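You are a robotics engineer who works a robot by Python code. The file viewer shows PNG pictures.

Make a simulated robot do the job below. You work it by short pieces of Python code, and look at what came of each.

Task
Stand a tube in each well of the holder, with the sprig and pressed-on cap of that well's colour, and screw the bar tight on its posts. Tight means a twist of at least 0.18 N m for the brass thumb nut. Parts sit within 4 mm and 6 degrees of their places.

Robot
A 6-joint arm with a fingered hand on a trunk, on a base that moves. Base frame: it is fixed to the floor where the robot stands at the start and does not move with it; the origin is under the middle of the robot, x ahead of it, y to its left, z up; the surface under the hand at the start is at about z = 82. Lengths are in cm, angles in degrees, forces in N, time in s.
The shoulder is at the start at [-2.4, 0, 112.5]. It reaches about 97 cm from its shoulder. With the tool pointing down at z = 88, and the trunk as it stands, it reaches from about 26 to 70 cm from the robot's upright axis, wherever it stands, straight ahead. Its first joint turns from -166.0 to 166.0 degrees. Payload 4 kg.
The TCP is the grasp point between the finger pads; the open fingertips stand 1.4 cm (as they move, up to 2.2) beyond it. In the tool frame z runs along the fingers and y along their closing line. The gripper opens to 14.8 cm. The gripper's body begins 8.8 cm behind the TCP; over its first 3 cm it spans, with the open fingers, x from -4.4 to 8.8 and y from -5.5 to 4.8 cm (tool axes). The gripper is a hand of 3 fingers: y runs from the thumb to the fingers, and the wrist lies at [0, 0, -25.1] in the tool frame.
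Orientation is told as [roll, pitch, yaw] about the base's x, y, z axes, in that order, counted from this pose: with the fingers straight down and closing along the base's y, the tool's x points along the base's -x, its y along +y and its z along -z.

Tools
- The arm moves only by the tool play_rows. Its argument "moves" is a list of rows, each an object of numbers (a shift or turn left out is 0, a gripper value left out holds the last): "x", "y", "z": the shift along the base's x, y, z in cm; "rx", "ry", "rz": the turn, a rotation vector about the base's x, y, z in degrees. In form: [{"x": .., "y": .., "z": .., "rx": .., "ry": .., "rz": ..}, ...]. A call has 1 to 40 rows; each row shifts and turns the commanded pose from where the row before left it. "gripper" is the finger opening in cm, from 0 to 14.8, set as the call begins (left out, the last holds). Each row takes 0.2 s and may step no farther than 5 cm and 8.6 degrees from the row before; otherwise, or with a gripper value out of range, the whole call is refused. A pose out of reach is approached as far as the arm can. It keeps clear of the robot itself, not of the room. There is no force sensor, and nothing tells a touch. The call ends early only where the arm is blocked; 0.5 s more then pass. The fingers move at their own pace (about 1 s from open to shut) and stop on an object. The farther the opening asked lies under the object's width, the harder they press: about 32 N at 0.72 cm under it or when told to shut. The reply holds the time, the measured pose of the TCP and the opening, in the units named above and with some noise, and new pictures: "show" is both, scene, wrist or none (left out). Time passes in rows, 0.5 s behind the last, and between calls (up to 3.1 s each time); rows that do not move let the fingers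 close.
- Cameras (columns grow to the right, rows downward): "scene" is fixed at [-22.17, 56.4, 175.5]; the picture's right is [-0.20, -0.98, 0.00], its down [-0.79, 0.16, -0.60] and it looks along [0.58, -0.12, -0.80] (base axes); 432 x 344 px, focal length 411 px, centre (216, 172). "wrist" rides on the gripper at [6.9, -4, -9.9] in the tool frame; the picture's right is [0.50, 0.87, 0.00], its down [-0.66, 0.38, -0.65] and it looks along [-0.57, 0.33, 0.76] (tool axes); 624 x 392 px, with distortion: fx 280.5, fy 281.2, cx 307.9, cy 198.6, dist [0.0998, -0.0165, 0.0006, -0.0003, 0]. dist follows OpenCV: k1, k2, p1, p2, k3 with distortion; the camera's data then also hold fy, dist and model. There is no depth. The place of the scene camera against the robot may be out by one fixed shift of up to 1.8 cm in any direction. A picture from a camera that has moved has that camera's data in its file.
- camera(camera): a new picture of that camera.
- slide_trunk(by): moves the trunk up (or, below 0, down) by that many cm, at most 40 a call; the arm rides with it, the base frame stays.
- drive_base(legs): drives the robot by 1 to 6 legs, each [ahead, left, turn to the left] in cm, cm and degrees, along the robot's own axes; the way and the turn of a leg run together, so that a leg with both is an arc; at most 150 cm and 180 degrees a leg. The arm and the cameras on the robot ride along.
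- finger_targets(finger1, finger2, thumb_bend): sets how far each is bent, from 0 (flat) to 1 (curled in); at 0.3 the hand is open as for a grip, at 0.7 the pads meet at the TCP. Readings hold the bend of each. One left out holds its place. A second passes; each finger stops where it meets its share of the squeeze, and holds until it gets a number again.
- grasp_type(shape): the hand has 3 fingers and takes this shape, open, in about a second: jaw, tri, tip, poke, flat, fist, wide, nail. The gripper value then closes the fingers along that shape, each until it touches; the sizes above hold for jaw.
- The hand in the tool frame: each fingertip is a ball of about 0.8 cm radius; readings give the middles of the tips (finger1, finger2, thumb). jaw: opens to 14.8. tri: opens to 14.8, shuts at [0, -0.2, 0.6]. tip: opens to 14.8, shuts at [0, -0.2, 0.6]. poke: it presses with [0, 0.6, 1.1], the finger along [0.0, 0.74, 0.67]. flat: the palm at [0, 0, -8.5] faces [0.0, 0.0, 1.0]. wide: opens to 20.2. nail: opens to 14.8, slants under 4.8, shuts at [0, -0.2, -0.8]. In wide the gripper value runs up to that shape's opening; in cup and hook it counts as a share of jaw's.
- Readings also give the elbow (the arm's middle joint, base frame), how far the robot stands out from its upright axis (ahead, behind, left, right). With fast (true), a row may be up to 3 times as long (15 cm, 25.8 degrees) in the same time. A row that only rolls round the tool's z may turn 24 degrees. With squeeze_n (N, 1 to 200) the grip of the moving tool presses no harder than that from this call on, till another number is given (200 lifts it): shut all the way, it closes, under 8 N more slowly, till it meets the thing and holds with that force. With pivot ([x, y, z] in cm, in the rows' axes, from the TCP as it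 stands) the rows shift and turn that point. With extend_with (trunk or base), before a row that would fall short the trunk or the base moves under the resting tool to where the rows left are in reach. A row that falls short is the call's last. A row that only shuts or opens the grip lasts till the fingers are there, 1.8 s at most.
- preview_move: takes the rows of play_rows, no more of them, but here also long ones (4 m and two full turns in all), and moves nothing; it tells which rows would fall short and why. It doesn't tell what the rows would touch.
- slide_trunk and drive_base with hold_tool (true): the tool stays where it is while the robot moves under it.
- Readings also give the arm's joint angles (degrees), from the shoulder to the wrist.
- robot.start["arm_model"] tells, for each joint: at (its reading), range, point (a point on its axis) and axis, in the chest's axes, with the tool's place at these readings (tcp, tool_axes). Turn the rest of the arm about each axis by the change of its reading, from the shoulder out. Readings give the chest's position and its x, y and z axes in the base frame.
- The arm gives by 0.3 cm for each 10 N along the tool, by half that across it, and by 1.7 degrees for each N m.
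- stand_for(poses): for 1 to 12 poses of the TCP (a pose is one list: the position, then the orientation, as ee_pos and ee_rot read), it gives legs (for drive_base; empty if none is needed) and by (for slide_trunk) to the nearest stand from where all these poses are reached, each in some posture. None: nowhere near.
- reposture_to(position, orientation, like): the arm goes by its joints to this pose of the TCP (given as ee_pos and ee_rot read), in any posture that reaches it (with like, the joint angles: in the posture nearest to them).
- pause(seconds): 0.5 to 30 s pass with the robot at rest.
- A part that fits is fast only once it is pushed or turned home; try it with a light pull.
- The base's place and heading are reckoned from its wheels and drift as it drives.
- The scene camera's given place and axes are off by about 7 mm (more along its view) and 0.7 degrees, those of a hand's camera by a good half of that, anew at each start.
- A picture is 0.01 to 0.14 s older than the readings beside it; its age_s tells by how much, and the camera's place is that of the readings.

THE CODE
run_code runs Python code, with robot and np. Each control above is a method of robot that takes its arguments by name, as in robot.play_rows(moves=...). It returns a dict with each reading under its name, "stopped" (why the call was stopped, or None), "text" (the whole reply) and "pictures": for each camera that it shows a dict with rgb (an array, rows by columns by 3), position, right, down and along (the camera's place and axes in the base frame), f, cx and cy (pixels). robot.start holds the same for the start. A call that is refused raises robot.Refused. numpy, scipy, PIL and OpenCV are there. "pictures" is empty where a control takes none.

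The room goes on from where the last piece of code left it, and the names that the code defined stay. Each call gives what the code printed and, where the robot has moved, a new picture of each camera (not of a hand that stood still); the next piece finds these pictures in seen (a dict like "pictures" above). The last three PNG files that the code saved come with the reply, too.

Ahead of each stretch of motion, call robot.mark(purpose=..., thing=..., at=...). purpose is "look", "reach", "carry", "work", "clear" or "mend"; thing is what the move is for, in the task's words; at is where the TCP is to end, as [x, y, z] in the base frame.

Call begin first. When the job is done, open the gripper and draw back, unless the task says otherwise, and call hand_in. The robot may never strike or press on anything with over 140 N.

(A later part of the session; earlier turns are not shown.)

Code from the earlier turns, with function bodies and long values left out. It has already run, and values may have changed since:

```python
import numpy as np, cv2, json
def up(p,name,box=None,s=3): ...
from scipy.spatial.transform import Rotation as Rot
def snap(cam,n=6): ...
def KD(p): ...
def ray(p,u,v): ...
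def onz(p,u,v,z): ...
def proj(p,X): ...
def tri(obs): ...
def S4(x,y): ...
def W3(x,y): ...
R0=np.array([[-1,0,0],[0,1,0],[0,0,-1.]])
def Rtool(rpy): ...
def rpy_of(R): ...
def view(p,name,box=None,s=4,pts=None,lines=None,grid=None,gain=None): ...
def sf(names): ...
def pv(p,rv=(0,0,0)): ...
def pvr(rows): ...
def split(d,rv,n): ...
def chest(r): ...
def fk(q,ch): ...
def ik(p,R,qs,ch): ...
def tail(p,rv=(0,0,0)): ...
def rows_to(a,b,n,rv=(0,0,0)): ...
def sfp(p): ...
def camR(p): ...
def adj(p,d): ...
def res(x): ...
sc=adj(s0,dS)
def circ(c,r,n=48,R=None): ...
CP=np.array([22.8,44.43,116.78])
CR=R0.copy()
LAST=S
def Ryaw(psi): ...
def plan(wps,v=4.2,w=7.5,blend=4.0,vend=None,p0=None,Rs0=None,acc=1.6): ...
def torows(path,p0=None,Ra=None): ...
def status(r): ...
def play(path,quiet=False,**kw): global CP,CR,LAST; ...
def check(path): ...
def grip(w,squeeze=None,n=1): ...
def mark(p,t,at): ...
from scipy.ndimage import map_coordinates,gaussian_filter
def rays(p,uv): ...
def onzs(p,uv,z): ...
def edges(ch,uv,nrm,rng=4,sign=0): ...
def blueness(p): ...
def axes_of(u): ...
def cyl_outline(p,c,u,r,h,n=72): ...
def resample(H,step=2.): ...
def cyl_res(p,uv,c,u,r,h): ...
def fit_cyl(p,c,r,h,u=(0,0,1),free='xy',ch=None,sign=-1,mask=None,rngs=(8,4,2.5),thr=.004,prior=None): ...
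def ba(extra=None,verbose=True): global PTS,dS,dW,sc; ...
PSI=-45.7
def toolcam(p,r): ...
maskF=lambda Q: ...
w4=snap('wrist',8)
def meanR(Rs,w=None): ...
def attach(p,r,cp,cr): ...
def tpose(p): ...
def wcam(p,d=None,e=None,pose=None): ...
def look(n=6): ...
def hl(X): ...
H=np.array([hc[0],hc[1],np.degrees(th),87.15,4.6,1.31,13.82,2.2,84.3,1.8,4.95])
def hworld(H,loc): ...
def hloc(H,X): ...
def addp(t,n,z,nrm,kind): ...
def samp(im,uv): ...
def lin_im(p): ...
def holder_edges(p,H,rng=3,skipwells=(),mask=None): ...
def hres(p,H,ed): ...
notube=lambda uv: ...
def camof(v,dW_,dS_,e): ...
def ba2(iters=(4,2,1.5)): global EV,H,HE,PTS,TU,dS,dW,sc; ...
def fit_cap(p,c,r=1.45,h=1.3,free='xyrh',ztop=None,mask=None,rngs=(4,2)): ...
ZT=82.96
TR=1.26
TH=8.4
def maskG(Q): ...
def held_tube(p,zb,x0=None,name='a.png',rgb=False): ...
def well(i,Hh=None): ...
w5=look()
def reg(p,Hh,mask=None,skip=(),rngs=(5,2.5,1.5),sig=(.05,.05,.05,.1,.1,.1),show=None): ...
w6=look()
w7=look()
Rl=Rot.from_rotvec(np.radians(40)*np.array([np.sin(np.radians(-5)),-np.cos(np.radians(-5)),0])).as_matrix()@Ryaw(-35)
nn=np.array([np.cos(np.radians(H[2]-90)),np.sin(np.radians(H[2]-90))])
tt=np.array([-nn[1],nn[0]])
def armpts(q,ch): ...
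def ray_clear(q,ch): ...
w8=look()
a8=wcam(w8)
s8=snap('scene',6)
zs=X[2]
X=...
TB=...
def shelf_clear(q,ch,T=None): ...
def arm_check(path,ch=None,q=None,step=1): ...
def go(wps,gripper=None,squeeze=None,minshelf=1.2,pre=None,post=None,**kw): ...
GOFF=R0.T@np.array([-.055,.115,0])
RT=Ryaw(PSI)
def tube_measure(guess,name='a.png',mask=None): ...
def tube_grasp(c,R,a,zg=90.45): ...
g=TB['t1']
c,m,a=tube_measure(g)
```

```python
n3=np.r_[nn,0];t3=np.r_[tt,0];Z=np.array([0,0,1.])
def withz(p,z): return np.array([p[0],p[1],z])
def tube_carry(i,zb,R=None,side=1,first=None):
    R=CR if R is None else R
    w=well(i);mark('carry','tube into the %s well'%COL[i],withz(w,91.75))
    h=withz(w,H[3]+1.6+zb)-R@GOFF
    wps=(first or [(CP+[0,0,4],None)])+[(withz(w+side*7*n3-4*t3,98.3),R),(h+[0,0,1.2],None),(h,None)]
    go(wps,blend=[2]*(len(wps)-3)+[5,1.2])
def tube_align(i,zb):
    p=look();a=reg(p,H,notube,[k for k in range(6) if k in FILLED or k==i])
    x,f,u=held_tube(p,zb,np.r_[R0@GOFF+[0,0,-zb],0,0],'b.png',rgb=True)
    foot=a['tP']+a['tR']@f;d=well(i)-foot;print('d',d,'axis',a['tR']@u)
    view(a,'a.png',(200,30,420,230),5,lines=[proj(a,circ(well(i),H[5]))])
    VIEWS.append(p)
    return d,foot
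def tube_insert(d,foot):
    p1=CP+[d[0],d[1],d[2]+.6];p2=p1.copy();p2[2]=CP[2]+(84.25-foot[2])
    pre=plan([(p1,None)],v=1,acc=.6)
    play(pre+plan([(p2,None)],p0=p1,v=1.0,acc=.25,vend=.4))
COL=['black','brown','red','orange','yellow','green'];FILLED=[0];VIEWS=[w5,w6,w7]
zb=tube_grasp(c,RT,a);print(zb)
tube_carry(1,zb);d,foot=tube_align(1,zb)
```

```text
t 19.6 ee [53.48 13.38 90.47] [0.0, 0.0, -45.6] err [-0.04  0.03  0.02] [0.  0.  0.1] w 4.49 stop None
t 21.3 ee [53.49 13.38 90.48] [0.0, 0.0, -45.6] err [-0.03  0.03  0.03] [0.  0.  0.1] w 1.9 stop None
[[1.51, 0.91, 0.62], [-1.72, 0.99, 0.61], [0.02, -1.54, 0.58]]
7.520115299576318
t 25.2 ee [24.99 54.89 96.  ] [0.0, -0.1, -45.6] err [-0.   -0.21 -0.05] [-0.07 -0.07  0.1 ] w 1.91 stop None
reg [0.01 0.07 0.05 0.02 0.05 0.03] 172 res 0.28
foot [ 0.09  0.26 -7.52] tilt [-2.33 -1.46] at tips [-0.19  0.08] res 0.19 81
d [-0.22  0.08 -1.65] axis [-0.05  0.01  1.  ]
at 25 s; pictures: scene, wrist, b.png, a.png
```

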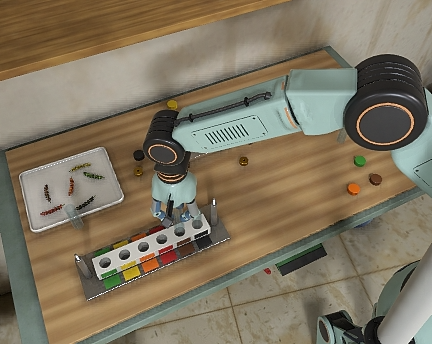

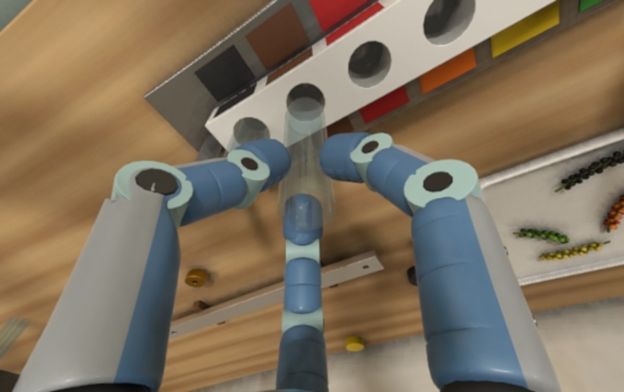

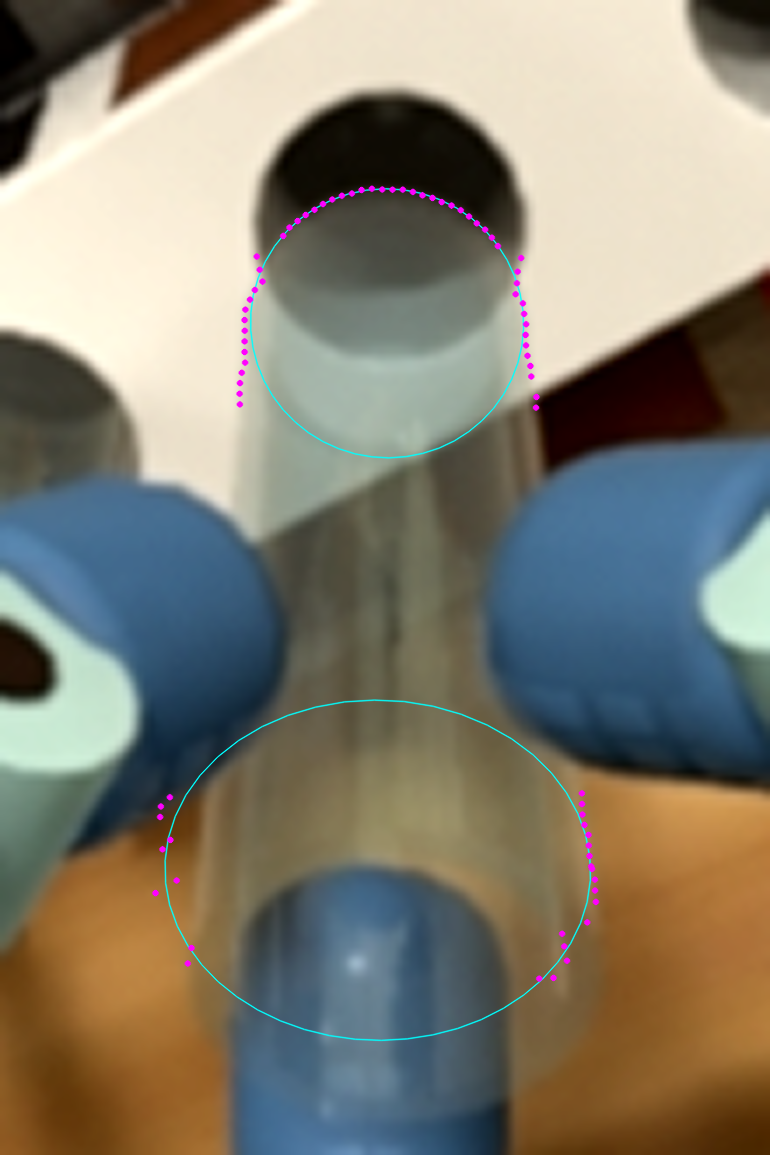

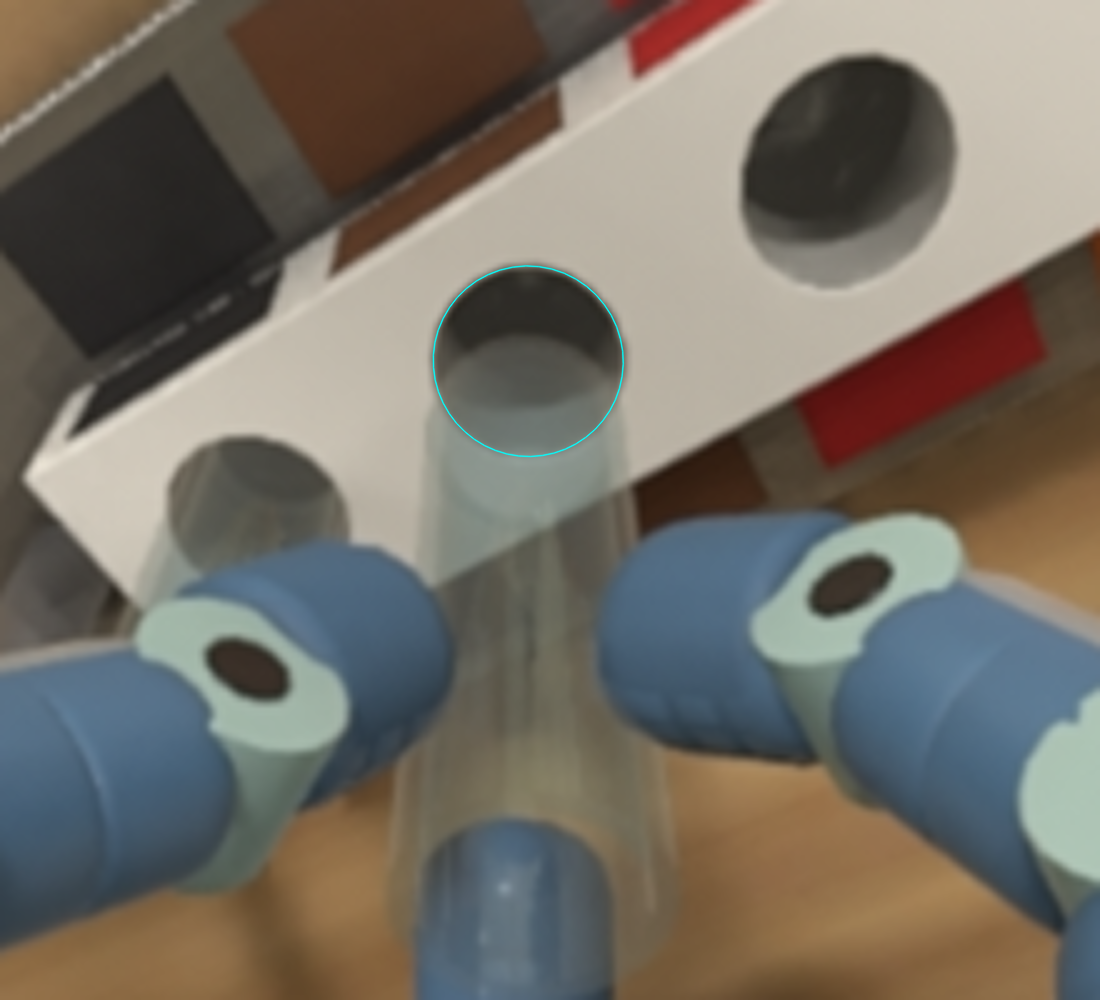

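```python
def grip_centre(r):
    T=np.array(r['fingertips'])[:,:2]
    A=2*(T[1:]-T[0]);b=(T[1:]**2).sum(1)-(T[0]**2).sum();c=np.linalg.solve(A,b)
    return c,np.linalg.norm(T[0]-c)
def held_tube(p,zb,x0=None,name='b.png',free='xyab'):
    a=wcam(p,pose=(np.zeros(3),R0));im=p['rgb'].astype(float)
    isblue=gaussian_filter((im[...,2]>im[...,0]+22).astype(float),1.5)>.04
    def mask(Q):
        u,v=Q[:,0],Q[:,1]
        return ~isblue[np.clip(v.round().astype(int),0,391),np.clip(u.round().astype(int),0,623)]&~((v>128)&(v<185))
    gc,_=grip_centre(p['read']);g=R0@np.r_[gc,0]+[0,.09,0]
    best=None
    for sh_ in(-.25,0,.25):
      for lat in(-.15,0,.15):
        c=np.array([g[0]*.5,g[1]*.5,-zb]);top=g[:2]+sh_*np.array([.866,.5])+lat*np.array([-.5,.866]);sl=(top-c[:2])/(zb-.6)
        x,E,m=fit_cyl(a,c,TR,TH,u=(sl[0],sl[1],1),free=free,mask=mask,rngs=(4,3,2),ch=im,sign=0,thr=1.)
        sc_=(np.abs(cyl_res(a,E,x[:3],[x[3],x[4],1],x[5],x[6]))<.5).sum()
        if best is None or sc_>best[0]:best=(sc_,x,E,m)
    _,x,E,m=best
    uu=np.array([x[3],x[4],1]);uu/=np.linalg.norm(uu)
    if name:view(a,name,(250,70,360,240),6,pts=E,lines=[proj(a,circ(x[:3]+uu*z,TR,R=axes_of(uu))) for z in(0,TH)],gain=1)
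    gg=x[:3]+uu*(zb-.6)
    print('foot',x[:3],'tilt',np.degrees(x[3:5]),'at tips',gg[:2],'tips say',g[:2],'res',round(m,2),best[0],len(E))
    return x,R0.T@x[:3],R0.T@uu
p=VIEWS[-1];print(LAST['fingertips'])
held_tube(w4,7.51,name=None,free='xyzab');held_tube(w4,7.51,name=None)
held_tube(p,zb,name=None,free='xyzab');x,f,u=held_tube(p,zb)
a=reg(p,H,notube,[0,1]);foot=a['tP']+a['tR']@f;d=well(1)-foot;print(d,a['tR']@u)
```

```text
[[1.51, 0.91, 0.62], [-1.7, 0.86, 0.47], [0.0, -1.47, 0.51]]
foot [ 0.05  0.18 -7.56] tilt [-0.47 -0.31] at tips [-0.01  0.14] tips say [-0.16  0.03] res 0.14 84 92
foot [ 0.03  0.17 -7.51] tilt [-0.75 -0.47] at tips [-0.06  0.12] tips say [-0.16  0.03] res 0.13 84 95
foot [ 0.01  0.2  -7.36] tilt [1.97 1.94] at tips [0.24 0.44] tips say [0.09 0.34] res 0.12 96 105
foot [ 0.06  0.23 -7.52] tilt [1.2  1.44] at tips [0.21 0.41] tips say [0.09 0.34] res 0.14 79 97
reg [0.01 0.07 0.05 0.02 0.05 0.03] 172 res 0.28
[-0.18  0.08 -1.65] [0.03 0.   1.  ]
at 25 s; pictures: b.png
```

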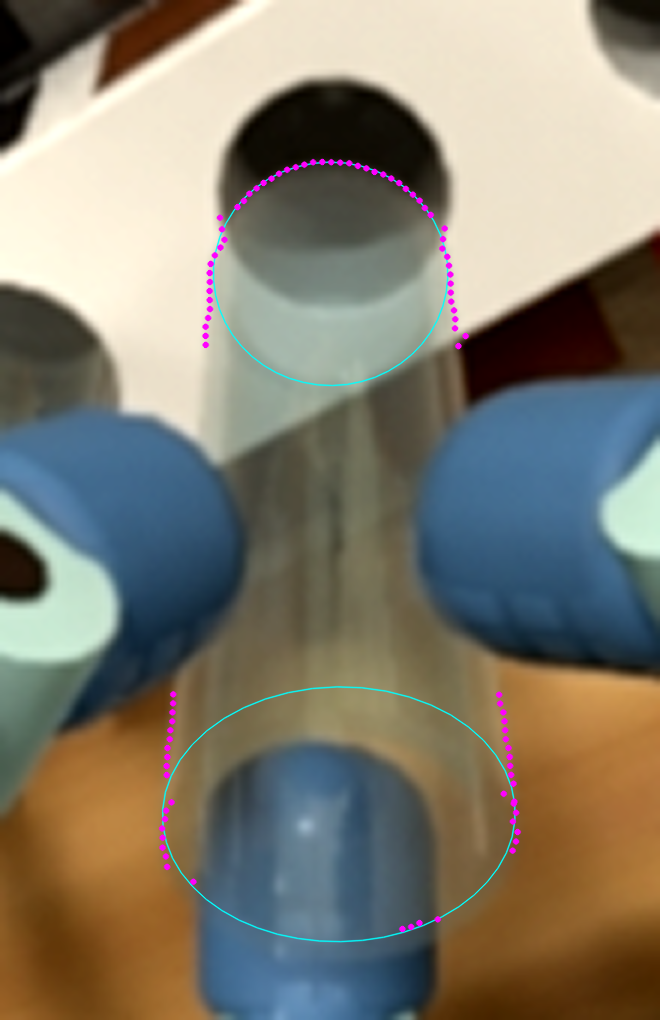

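```python
def rot_to(u,v):
    ax=np.cross(u,v);s=np.linalg.norm(ax)
    return np.eye(3) if s<1e-9 else Rot.from_rotvec(ax/s*np.arctan2(s,np.dot(u,v))).as_matrix()
def tube_insert(i,a,f,u,k=.85):
    Q=rot_to(a['tR']@u,Z);Q=Rot.from_rotvec(Rot.from_matrix(Q).as_rotvec()*k).as_matrix()
    Pt=well(i)+[0,0,.55]-Q@a['tR']@f
    p1=CP+(Pt-a['tP']);R1=Q@CR;p2=p1-[0,0,.55+H[3]-84.25]
    pre=plan([(p1,R1)],v=1,acc=.6)
    play(pre+plan([(p2,R1)],p0=p1,Rs0=R1,v=1.0,acc=.25,vend=.4))
    p=look();a2=reg(p,H,notube,FILLED+[i]);VIEWS.append(p)
    fw=a2['tP']+a2['tR']@f;uw=a2['tR']@u;print('foot-well',fw-well(i),LAST['fingertips'])
    view(a2,'a.png',(220,60,400,250),5,lines=[proj(a2,circ(well(i),H[5])),proj(a2,circ(fw+uw*TH,TR,R=axes_of(uw)))],gain=1)
x,f,u=held_tube(p,zb,name=None,free='xyzab')
tube_insert(1,a,f,u)
```

```text
foot [ 0.01  0.2  -7.36] tilt [1.97 1.94] at tips [0.24 0.44] tips say [0.09 0.34] res 0.12 96 105
t 27.3 ee [24.55 55.07 91.6 ] [1.7, -1.7, -45.6] err [-0.02 -0.11  0.06] [ 0.01 -0.03  0.13] w 1.89 stop None
reg [ 0.07  0.02 -0.01 -0.07  0.38  0.05] 179 res 0.48
foot-well [ 0.03  0.06 -2.71] [[1.51, 0.91, 0.62], [-1.65, 0.97, 0.47], [0.0, -1.47, 0.51]]
at 27 s; pictures: scene, wrist, a.png
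```

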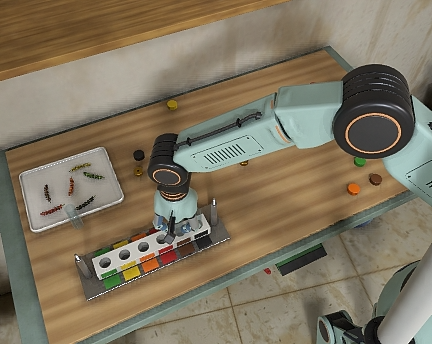

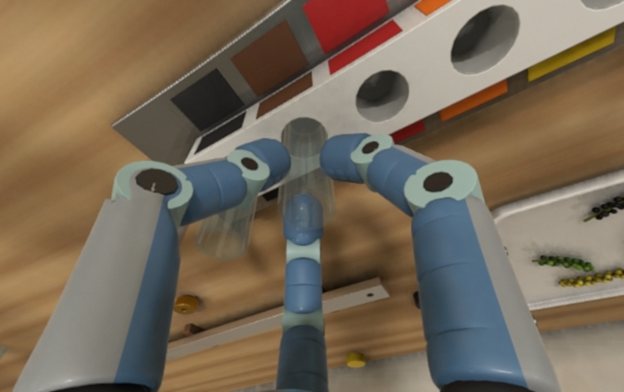

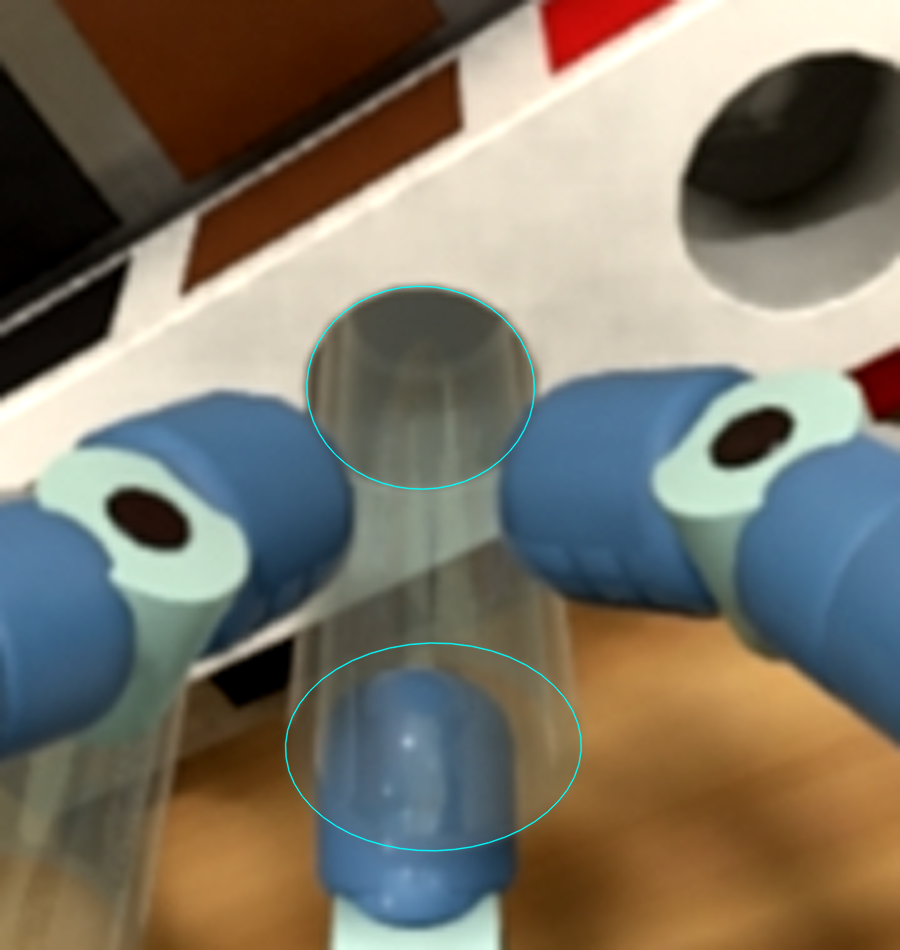

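```python
def release_to(i,g,R=None,zh=95,w=4.5,via=None):
    R=RT if R is None else R
    mark('clear','tube in the %s well'%COL[i],CP+[0,0,5]);grip(w);FILLED.append(i)
    mark('reach','tube for the %s well'%COL[NEXT],withz(g,90.45))
    go([(withz(CP,98),RT)]+(via or [])+[(withz(g,98),R),(withz(g,zh),R)],blend=[2.5]+[5]*len(via or [])+[3])
NEXT=2;g=TB['t3']+[-.2,.15,0]
release_to(1,g,via=[(withz(well(1)+7*n3-4*t3,98.3),None)])
c,m,a=tube_measure(g)
```

```text
t 28.5 ee [24.55 55.07 91.62] [1.7, -1.7, -45.6] err [-0.02 -0.11  0.08] [ 0.01 -0.03  0.13] w 4.39 stop None
t 32.8 ee [47.67  3.99 95.01] [0.0, 0.1, -45.7] err [-0.06 -0.13  0.01] [ 0.07  0.07 -0.  ] w 4.42 stop None
tube [47.68  4.34] moved [-0.05  0.22] res 0.15 157
at 33 s; pictures: scene, wrist, a.png
```

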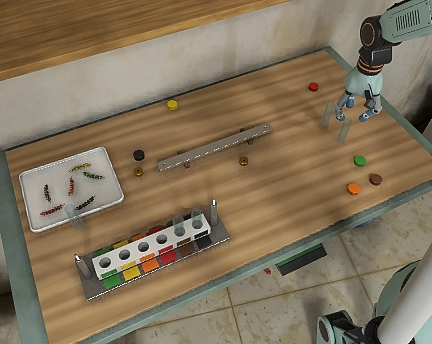

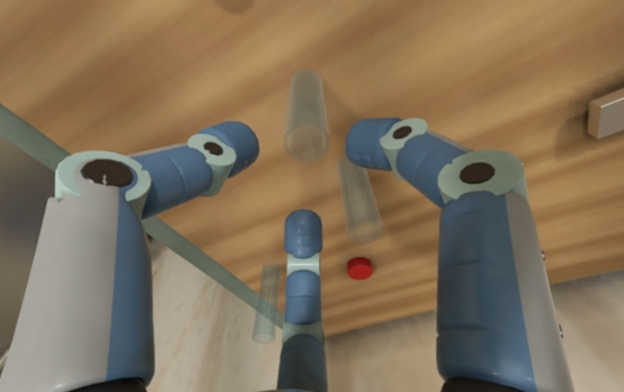

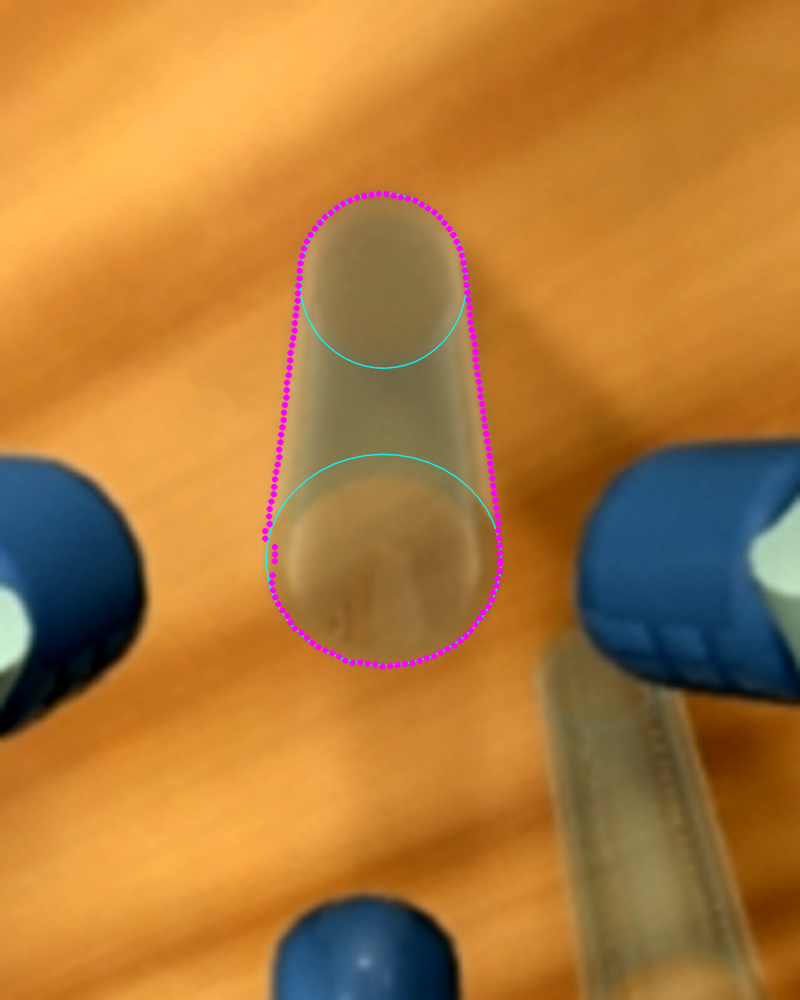

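```python
for k in('t2','t4'):
    x,E,m=fit_cyl(a,withz(TB[k]+[-.25,.3,0],ZT),TR,TH,free='xy',rngs=(6,3,2));print(k,x[:2],m,len(E));TB[k]=x[:3]
def tube_align(i,zb):
    p=look();a=reg(p,H,notube,FILLED+[i]);VIEWS.append(p)
    x,f,u=held_tube(p,zb,free='xyzab')
    print('d',well(i)-(a['tP']+a['tR']@f),'axis',a['tR']@u)
    return a,f,u
zb=tube_grasp(c,RT,a);print(zb)
tube_carry(2,zb);a,f,u=tube_align(2,zb)
```

```text
t2 [55.48  6.32] 0.19579251345720783 136
t4 [68.65 -6.41] 0.7218563295129559 113
t 34.0 ee [47.64  4.24 90.44] [0.0, 0.1, -45.7] err [-0.   -0.02 -0.01] [ 0.07  0.07 -0.  ] w 4.42 stop None
t 35.3 ee [47.62  4.24 90.43] [0.0, 0.1, -45.7] err [-0.02 -0.02 -0.02] [ 0.07  0.07 -0.  ] w 1.95 stop None
[[1.72, 1.07, 0.77], [-1.53, 0.77, 0.55], [-0.03, -1.99, 0.73]]
7.49199704948775
t 39.5 ee [23.94 59.48 96.02] [0.0, 0.0, -45.7] err [ 0.08 -0.09 -0.  ] [0. 0. 0.] w 1.97 stop None
reg [ 0.07  0.01  0.04 -0.03  0.12  0.08] 209 res 0.24
foot [-0.22  0.05 -8.34] tilt [7.99 2.21] at tips [0.73 0.31] tips say [-0.22  0.01] res 0.46 46 86
d [ 0.03 -0.09 -0.78] axis [ 0.13 -0.07  0.99]
at 39 s; pictures: scene, wrist, b.png
```

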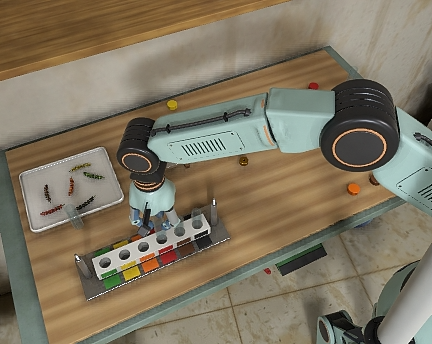

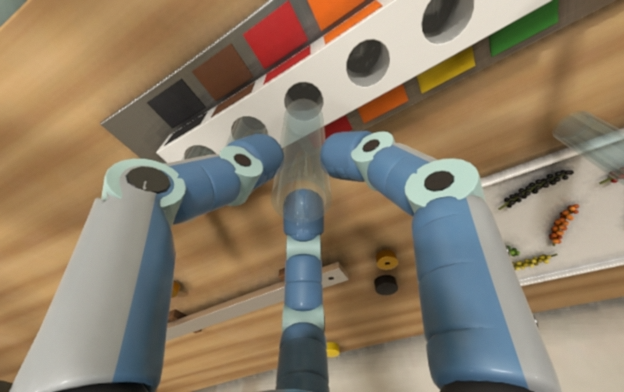

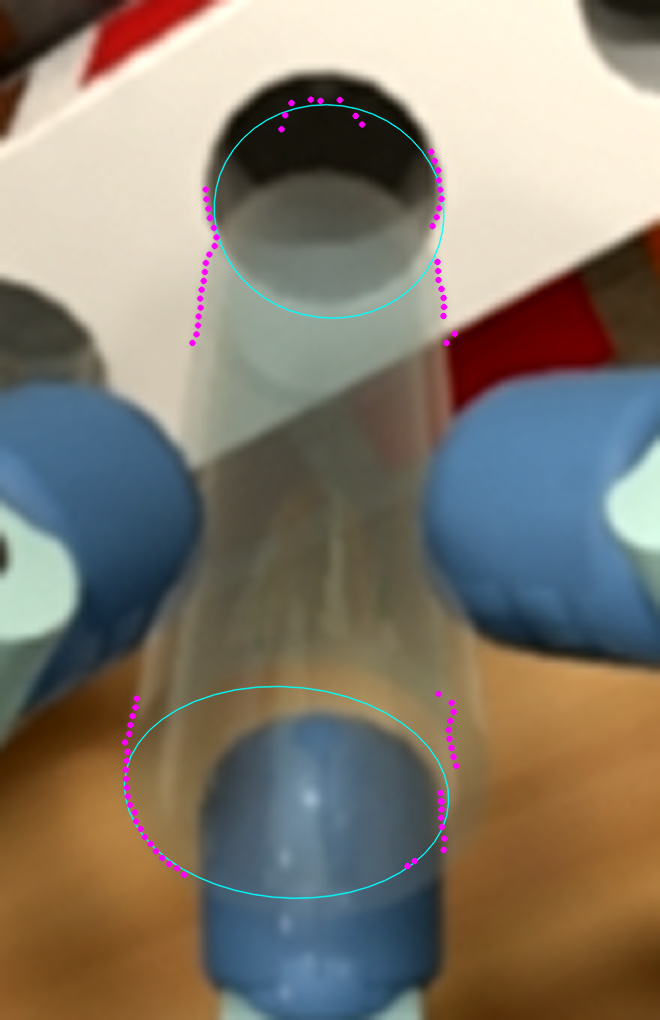

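```python
def held_tube(p,zb,name='b.png',free='xyzab'):
    a=wcam(p,pose=(np.zeros(3),R0));im=p['rgb'].astype(float)
    isblue=gaussian_filter((im[...,2]>im[...,0]+22).astype(float),1.5)>.04
    def mask(Q):
        u,v=Q[:,0],Q[:,1]
        return ~isblue[np.clip(v.round().astype(int),0,391),np.clip(u.round().astype(int),0,623)]&~((v>128)&(v<185))
    gc,_=grip_centre(p['read']);g=R0@np.r_[gc,0]+[.1,.1,0];er=np.array([.866,.5]);el=np.array([-.5,.866])
    best=None
    for fr in(-.2,0,.2,.4):
     for fl in(-.1,.1,.3):
      for sh_ in(-.12,.12):
        c=np.r_[fr*er+fl*el,-zb];top=g[:2]+sh_*er;sl=(top-c[:2])/(zb-.6)
        x,E,m=fit_cyl(a,c,TR,TH,u=(sl[0],sl[1],1),free=free,mask=mask,rngs=(3,2),ch=im,sign=0,thr=1.,prior=lambda z:np.array([(z[2]+zb)/.15]))
        sc_=(np.abs(cyl_res(a,E,x[:3],[x[3],x[4],1],x[5],x[6]))<.45).sum()
        if best is None or sc_>best[0]:best=(sc_,x,E,m)
    _,x,E,m=best
    uu=np.array([x[3],x[4],1]);uu/=np.linalg.norm(uu)
    if name:view(a,name,(250,70,360,240),6,pts=E,lines=[proj(a,circ(x[:3]+uu*z,TR,R=axes_of(uu))) for z in(0,TH)],gain=1)
    gg=x[:3]+uu*(zb-.6)
    print('foot',x[:3],'tilt',np.degrees(x[3:5]),'at tips',gg[:2],'tips say',g[:2],'res',round(m,2),best[0],len(E))
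    return x,R0.T@x[:3],R0.T@uu
x,f,u=held_tube(VIEWS[-1],zb);print('d',well(2)-(a['tP']+a['tR']@f),'axis',a['tR']@u)
```

```text
foot [ 0.19  0.2  -7.42] tilt [-1.68 -1.18] at tips [-0.01  0.06] tips say [-0.12  0.02] res 0.13 84 97
d [-0.37  0.1  -1.7 ] axis [-0.03  0.01  1.  ]
at 39 s; pictures: b.png
```

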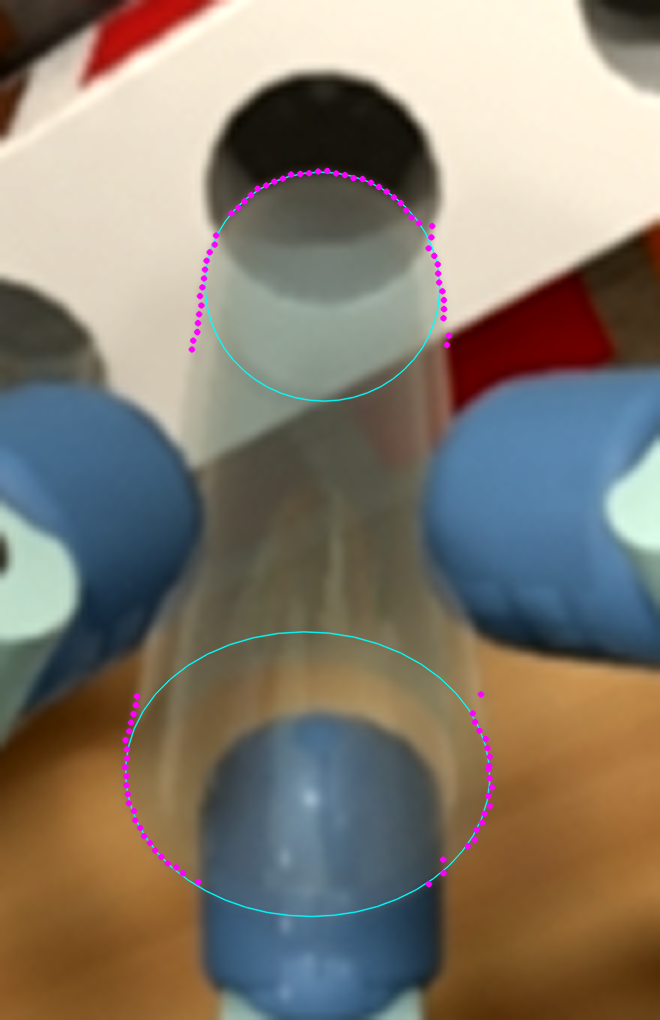

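```python
tube_insert(2,a,f,u)
```

```text
t 41.6 ee [23.91 59.6  91.74] [-0.6, 1.1, -45.5] err [ 0.22 -0.03  0.1 ] [ 0.05 -0.35  0.2 ] w 1.97 stop None
reg [ 0.07  0.03  0.03 -0.09  0.49  0.07] 207 res 0.33
foot-well [ 0.06  0.01 -2.65] [[1.68, 0.94, 0.59], [-1.32, 0.82, 0.52], [-0.05, -1.84, 0.63]]
at 42 s; pictures: scene, wrist, a.png
```

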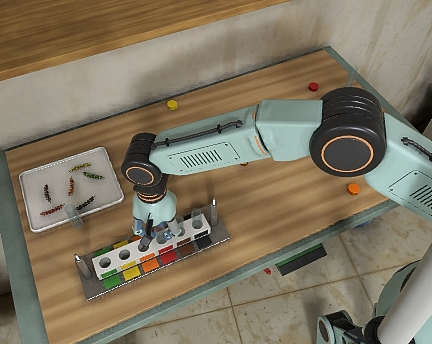

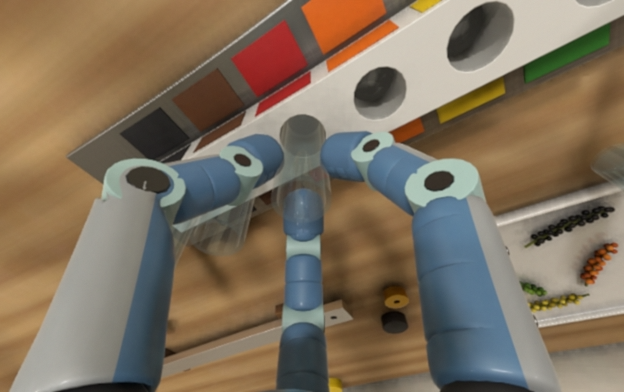

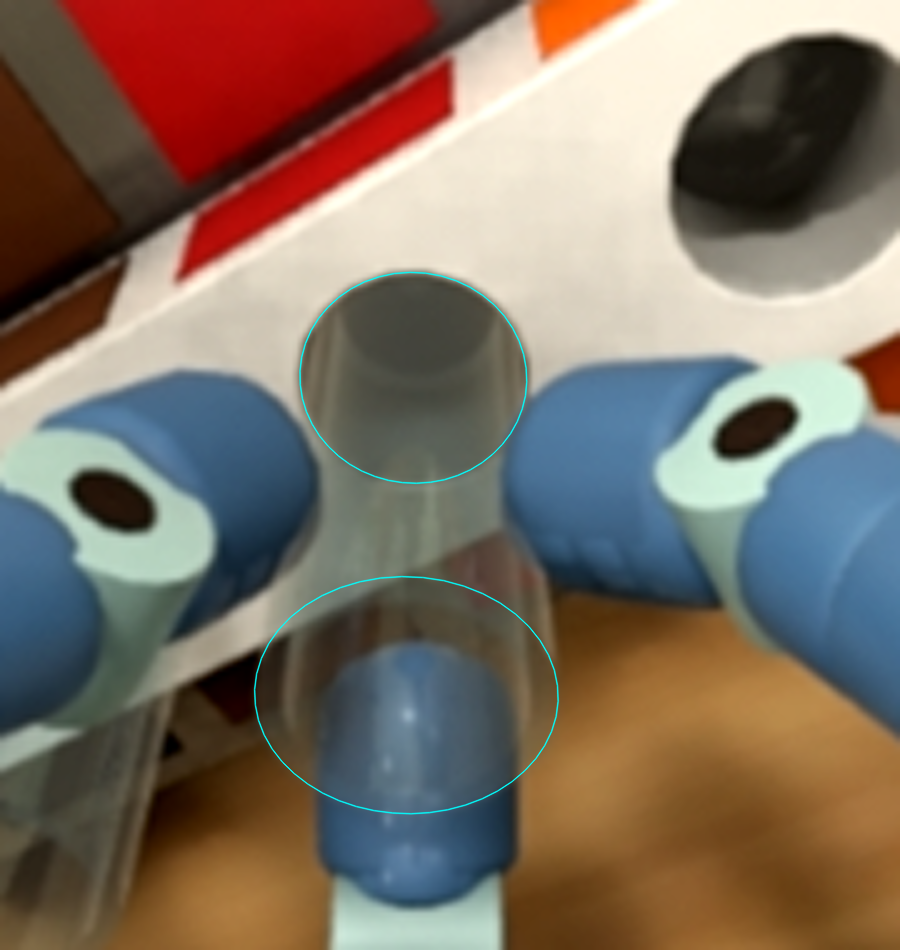

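```python
NEXT=3;g=TB['t2']
release_to(2,g,via=[(withz(well(2)+7*n3-6*t3,98.3),None)])
c,m,a=tube_measure(g);a_t2=a
x,E,m4=fit_cyl(a,TB['t4'],TR,TH,free='xy',rngs=(6,3,2));print('t4',x[:2],m4,len(E))
view(a,'b.png',(140,150,340,392),5,pts=E)
```

```text
t 42.8 ee [23.89 59.59 91.76] [-0.6, 1.1, -45.5] err [ 0.2  -0.04  0.12] [ 0.05 -0.35  0.2 ] w 4.57 stop None
t 47.2 ee [55.43  6.23 95.06] [0.0, 0.2, -45.6] err [-0.05 -0.09  0.06] [0.14 0.14 0.1 ] w 4.53 stop None
tube [55.39  6.27] moved [-0.09 -0.05] res 0.13 157
t4 [68.4  -6.43] 0.4549900480982126 105
at 47 s; pictures: scene, wrist, a.png, b.png
```

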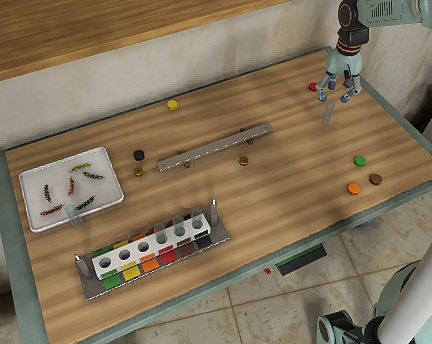

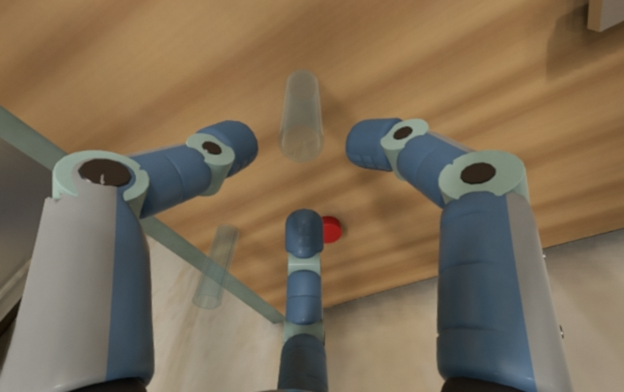

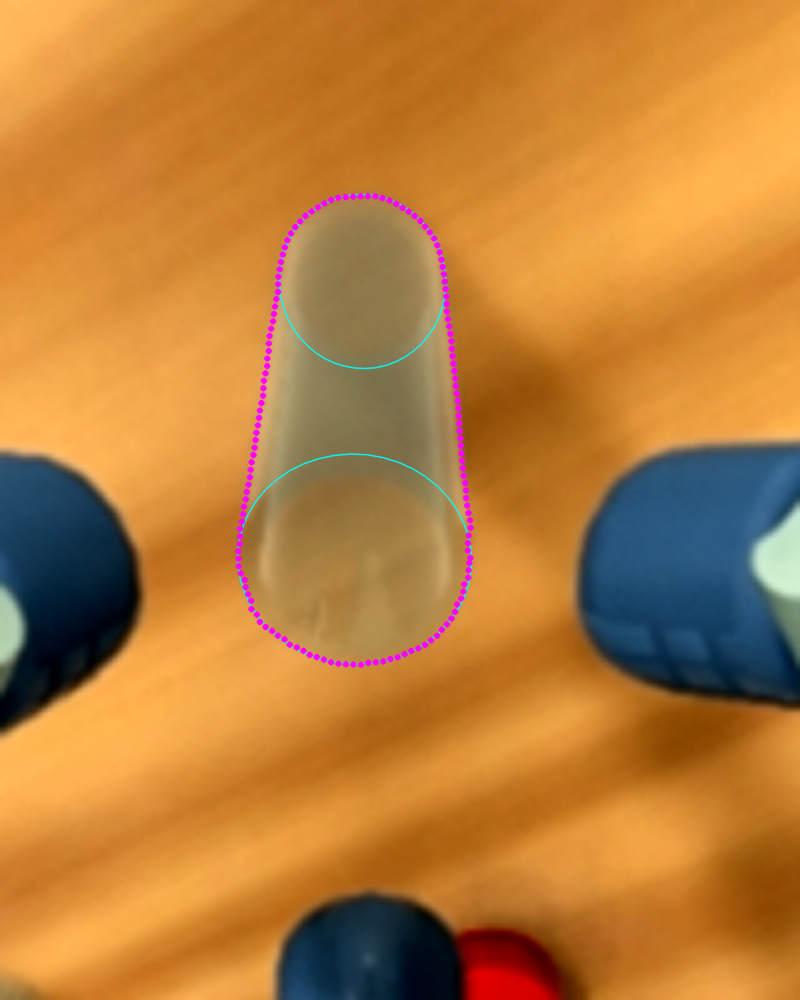

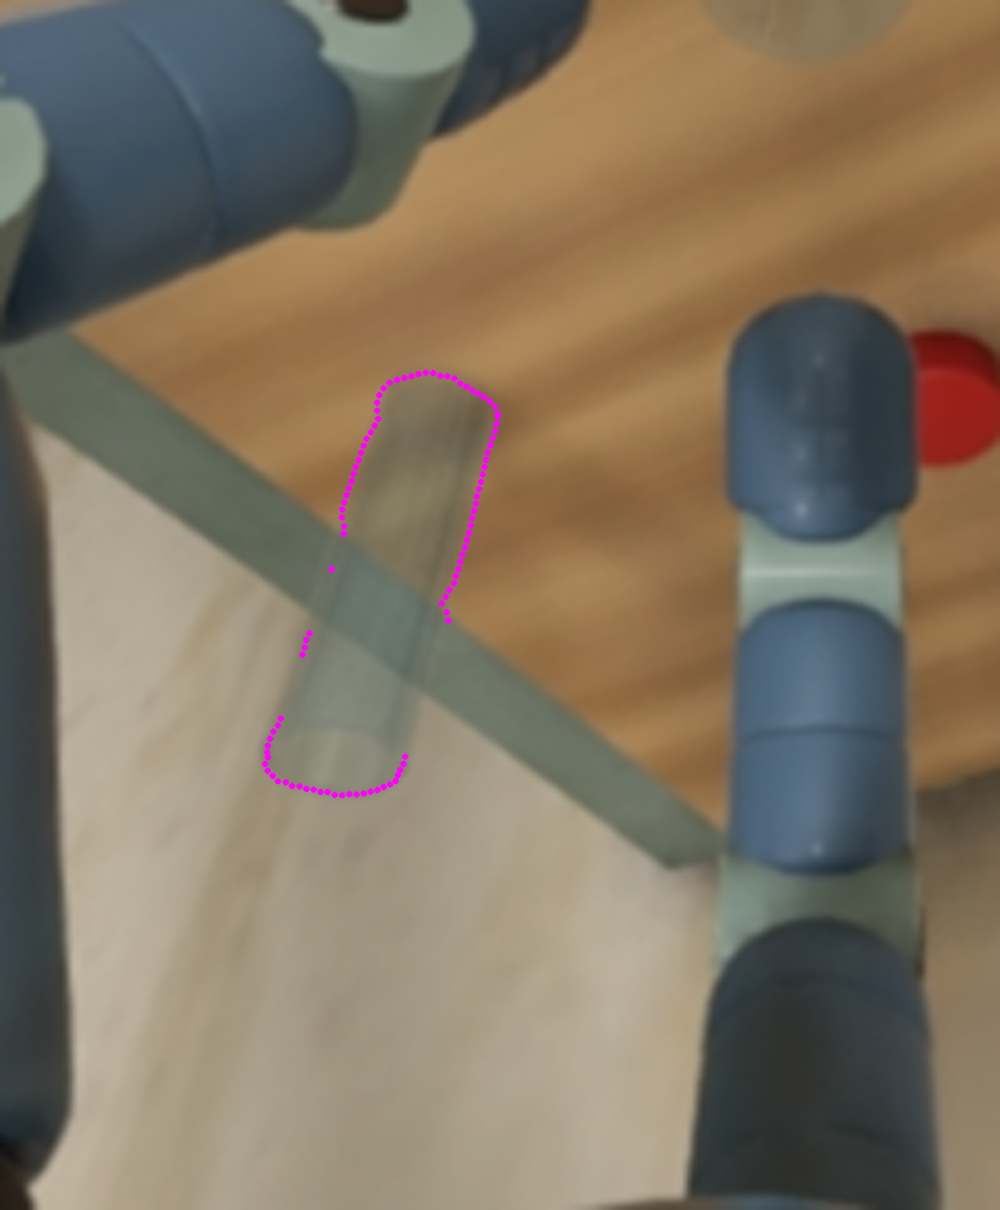

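```python
TB['t4']=np.array([68.45,-6.43,ZT])
zb=tube_grasp(c,RT,a_t2);print(zb)
i=3;w=well(i);mark('carry','tube into the orange well',withz(w,91.75));h=withz(w,H[3]+1.6+zb)-RT@GOFF
go([(CP+[0,0,4],None),(withz(w+7*n3-10*t3,98.3),None),(withz(w+4*n3-3.2*t3,97.6),None),(h+[0,0,.8],None),(h,None)],blend=[2,5,2,.8])
a,f,u=tube_align(3,zb)
```

```text
t 48.5 ee [55.45  6.08 90.5 ] [0.0, 0.1, -45.6] err [ 0.1  -0.09  0.05] [0.07 0.07 0.1 ] w 4.53 stop None
t 50.0 ee [55.43  6.09 90.46] [0.0, 0.1, -45.6] err [ 0.08 -0.08  0.01] [0.07 0.07 0.1 ] w 2.23 stop None
[[1.62, 0.95, 0.57], [-1.51, 0.9, 0.55], [0.04, -1.86, 0.66]]
7.460686527915655
t 54.4 ee [22.82 63.99 96.11] [0.0, 0.1, -45.6] err [ 0.09 -0.04  0.12] [0.07 0.07 0.1 ] w 2.12 stop None
reg [ 0.04  0.01  0.08 -0.01  0.06  0.07] 227 res 0.22
foot [ 0.12  0.14 -7.4 ] tilt [-1.32 -0.36] at tips [-0.04  0.1 ] tips say [-0.07  0.07] res 0.11 92 100
d [-0.23  0.11 -1.84] axis [-0.02  0.01  1.  ]
at 54 s; pictures: scene, wrist, b.png
```

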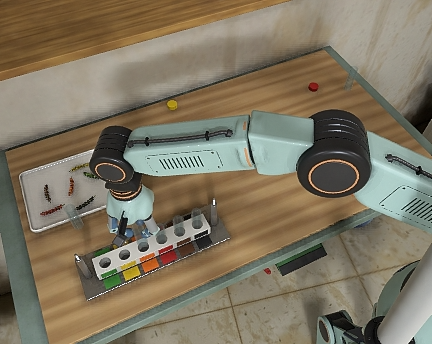

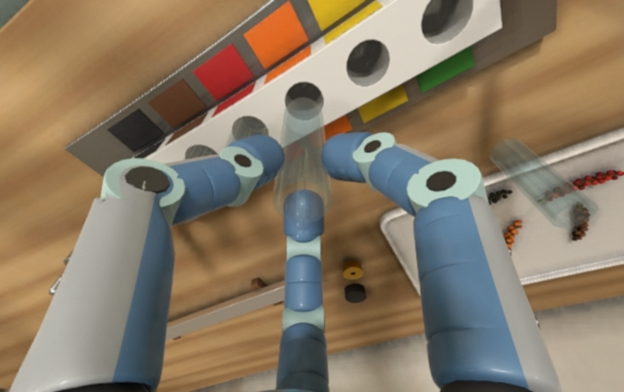

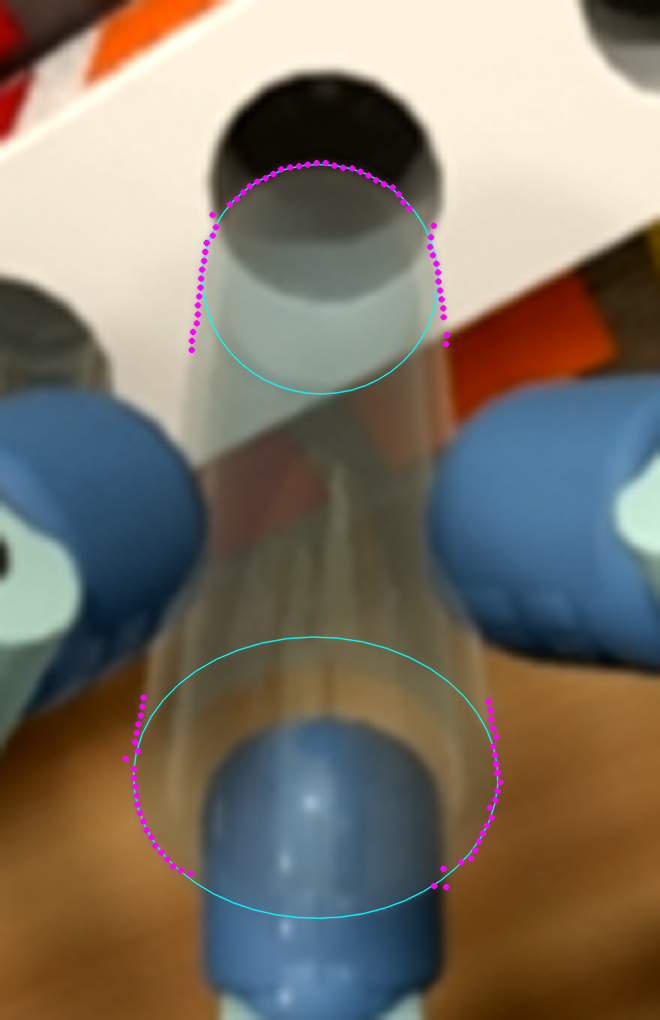

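```python
tube_insert(3,a,f,u)
pp=VIEWS[-1];view(pp,'b.png',(330,100,624,330),6,grid=10)
```

```text
t 56.4 ee [22.69 63.82 91.66] [-0.4, 0.8, -45.6] err [ 0.07 -0.26  0.19] [-0.24 -0.08  0.1 ] w 2.12 stop None
reg [-0.01  0.03  0.02 -0.07  0.16  0.07] 216 res 0.33
foot-well [-0.09 -0.16 -2.74] [[1.65, 0.99, 0.65], [-1.45, 0.76, 0.53], [-0.09, -1.81, 0.64]]
at 56 s; pictures: scene, wrist, a.png, b.png
```

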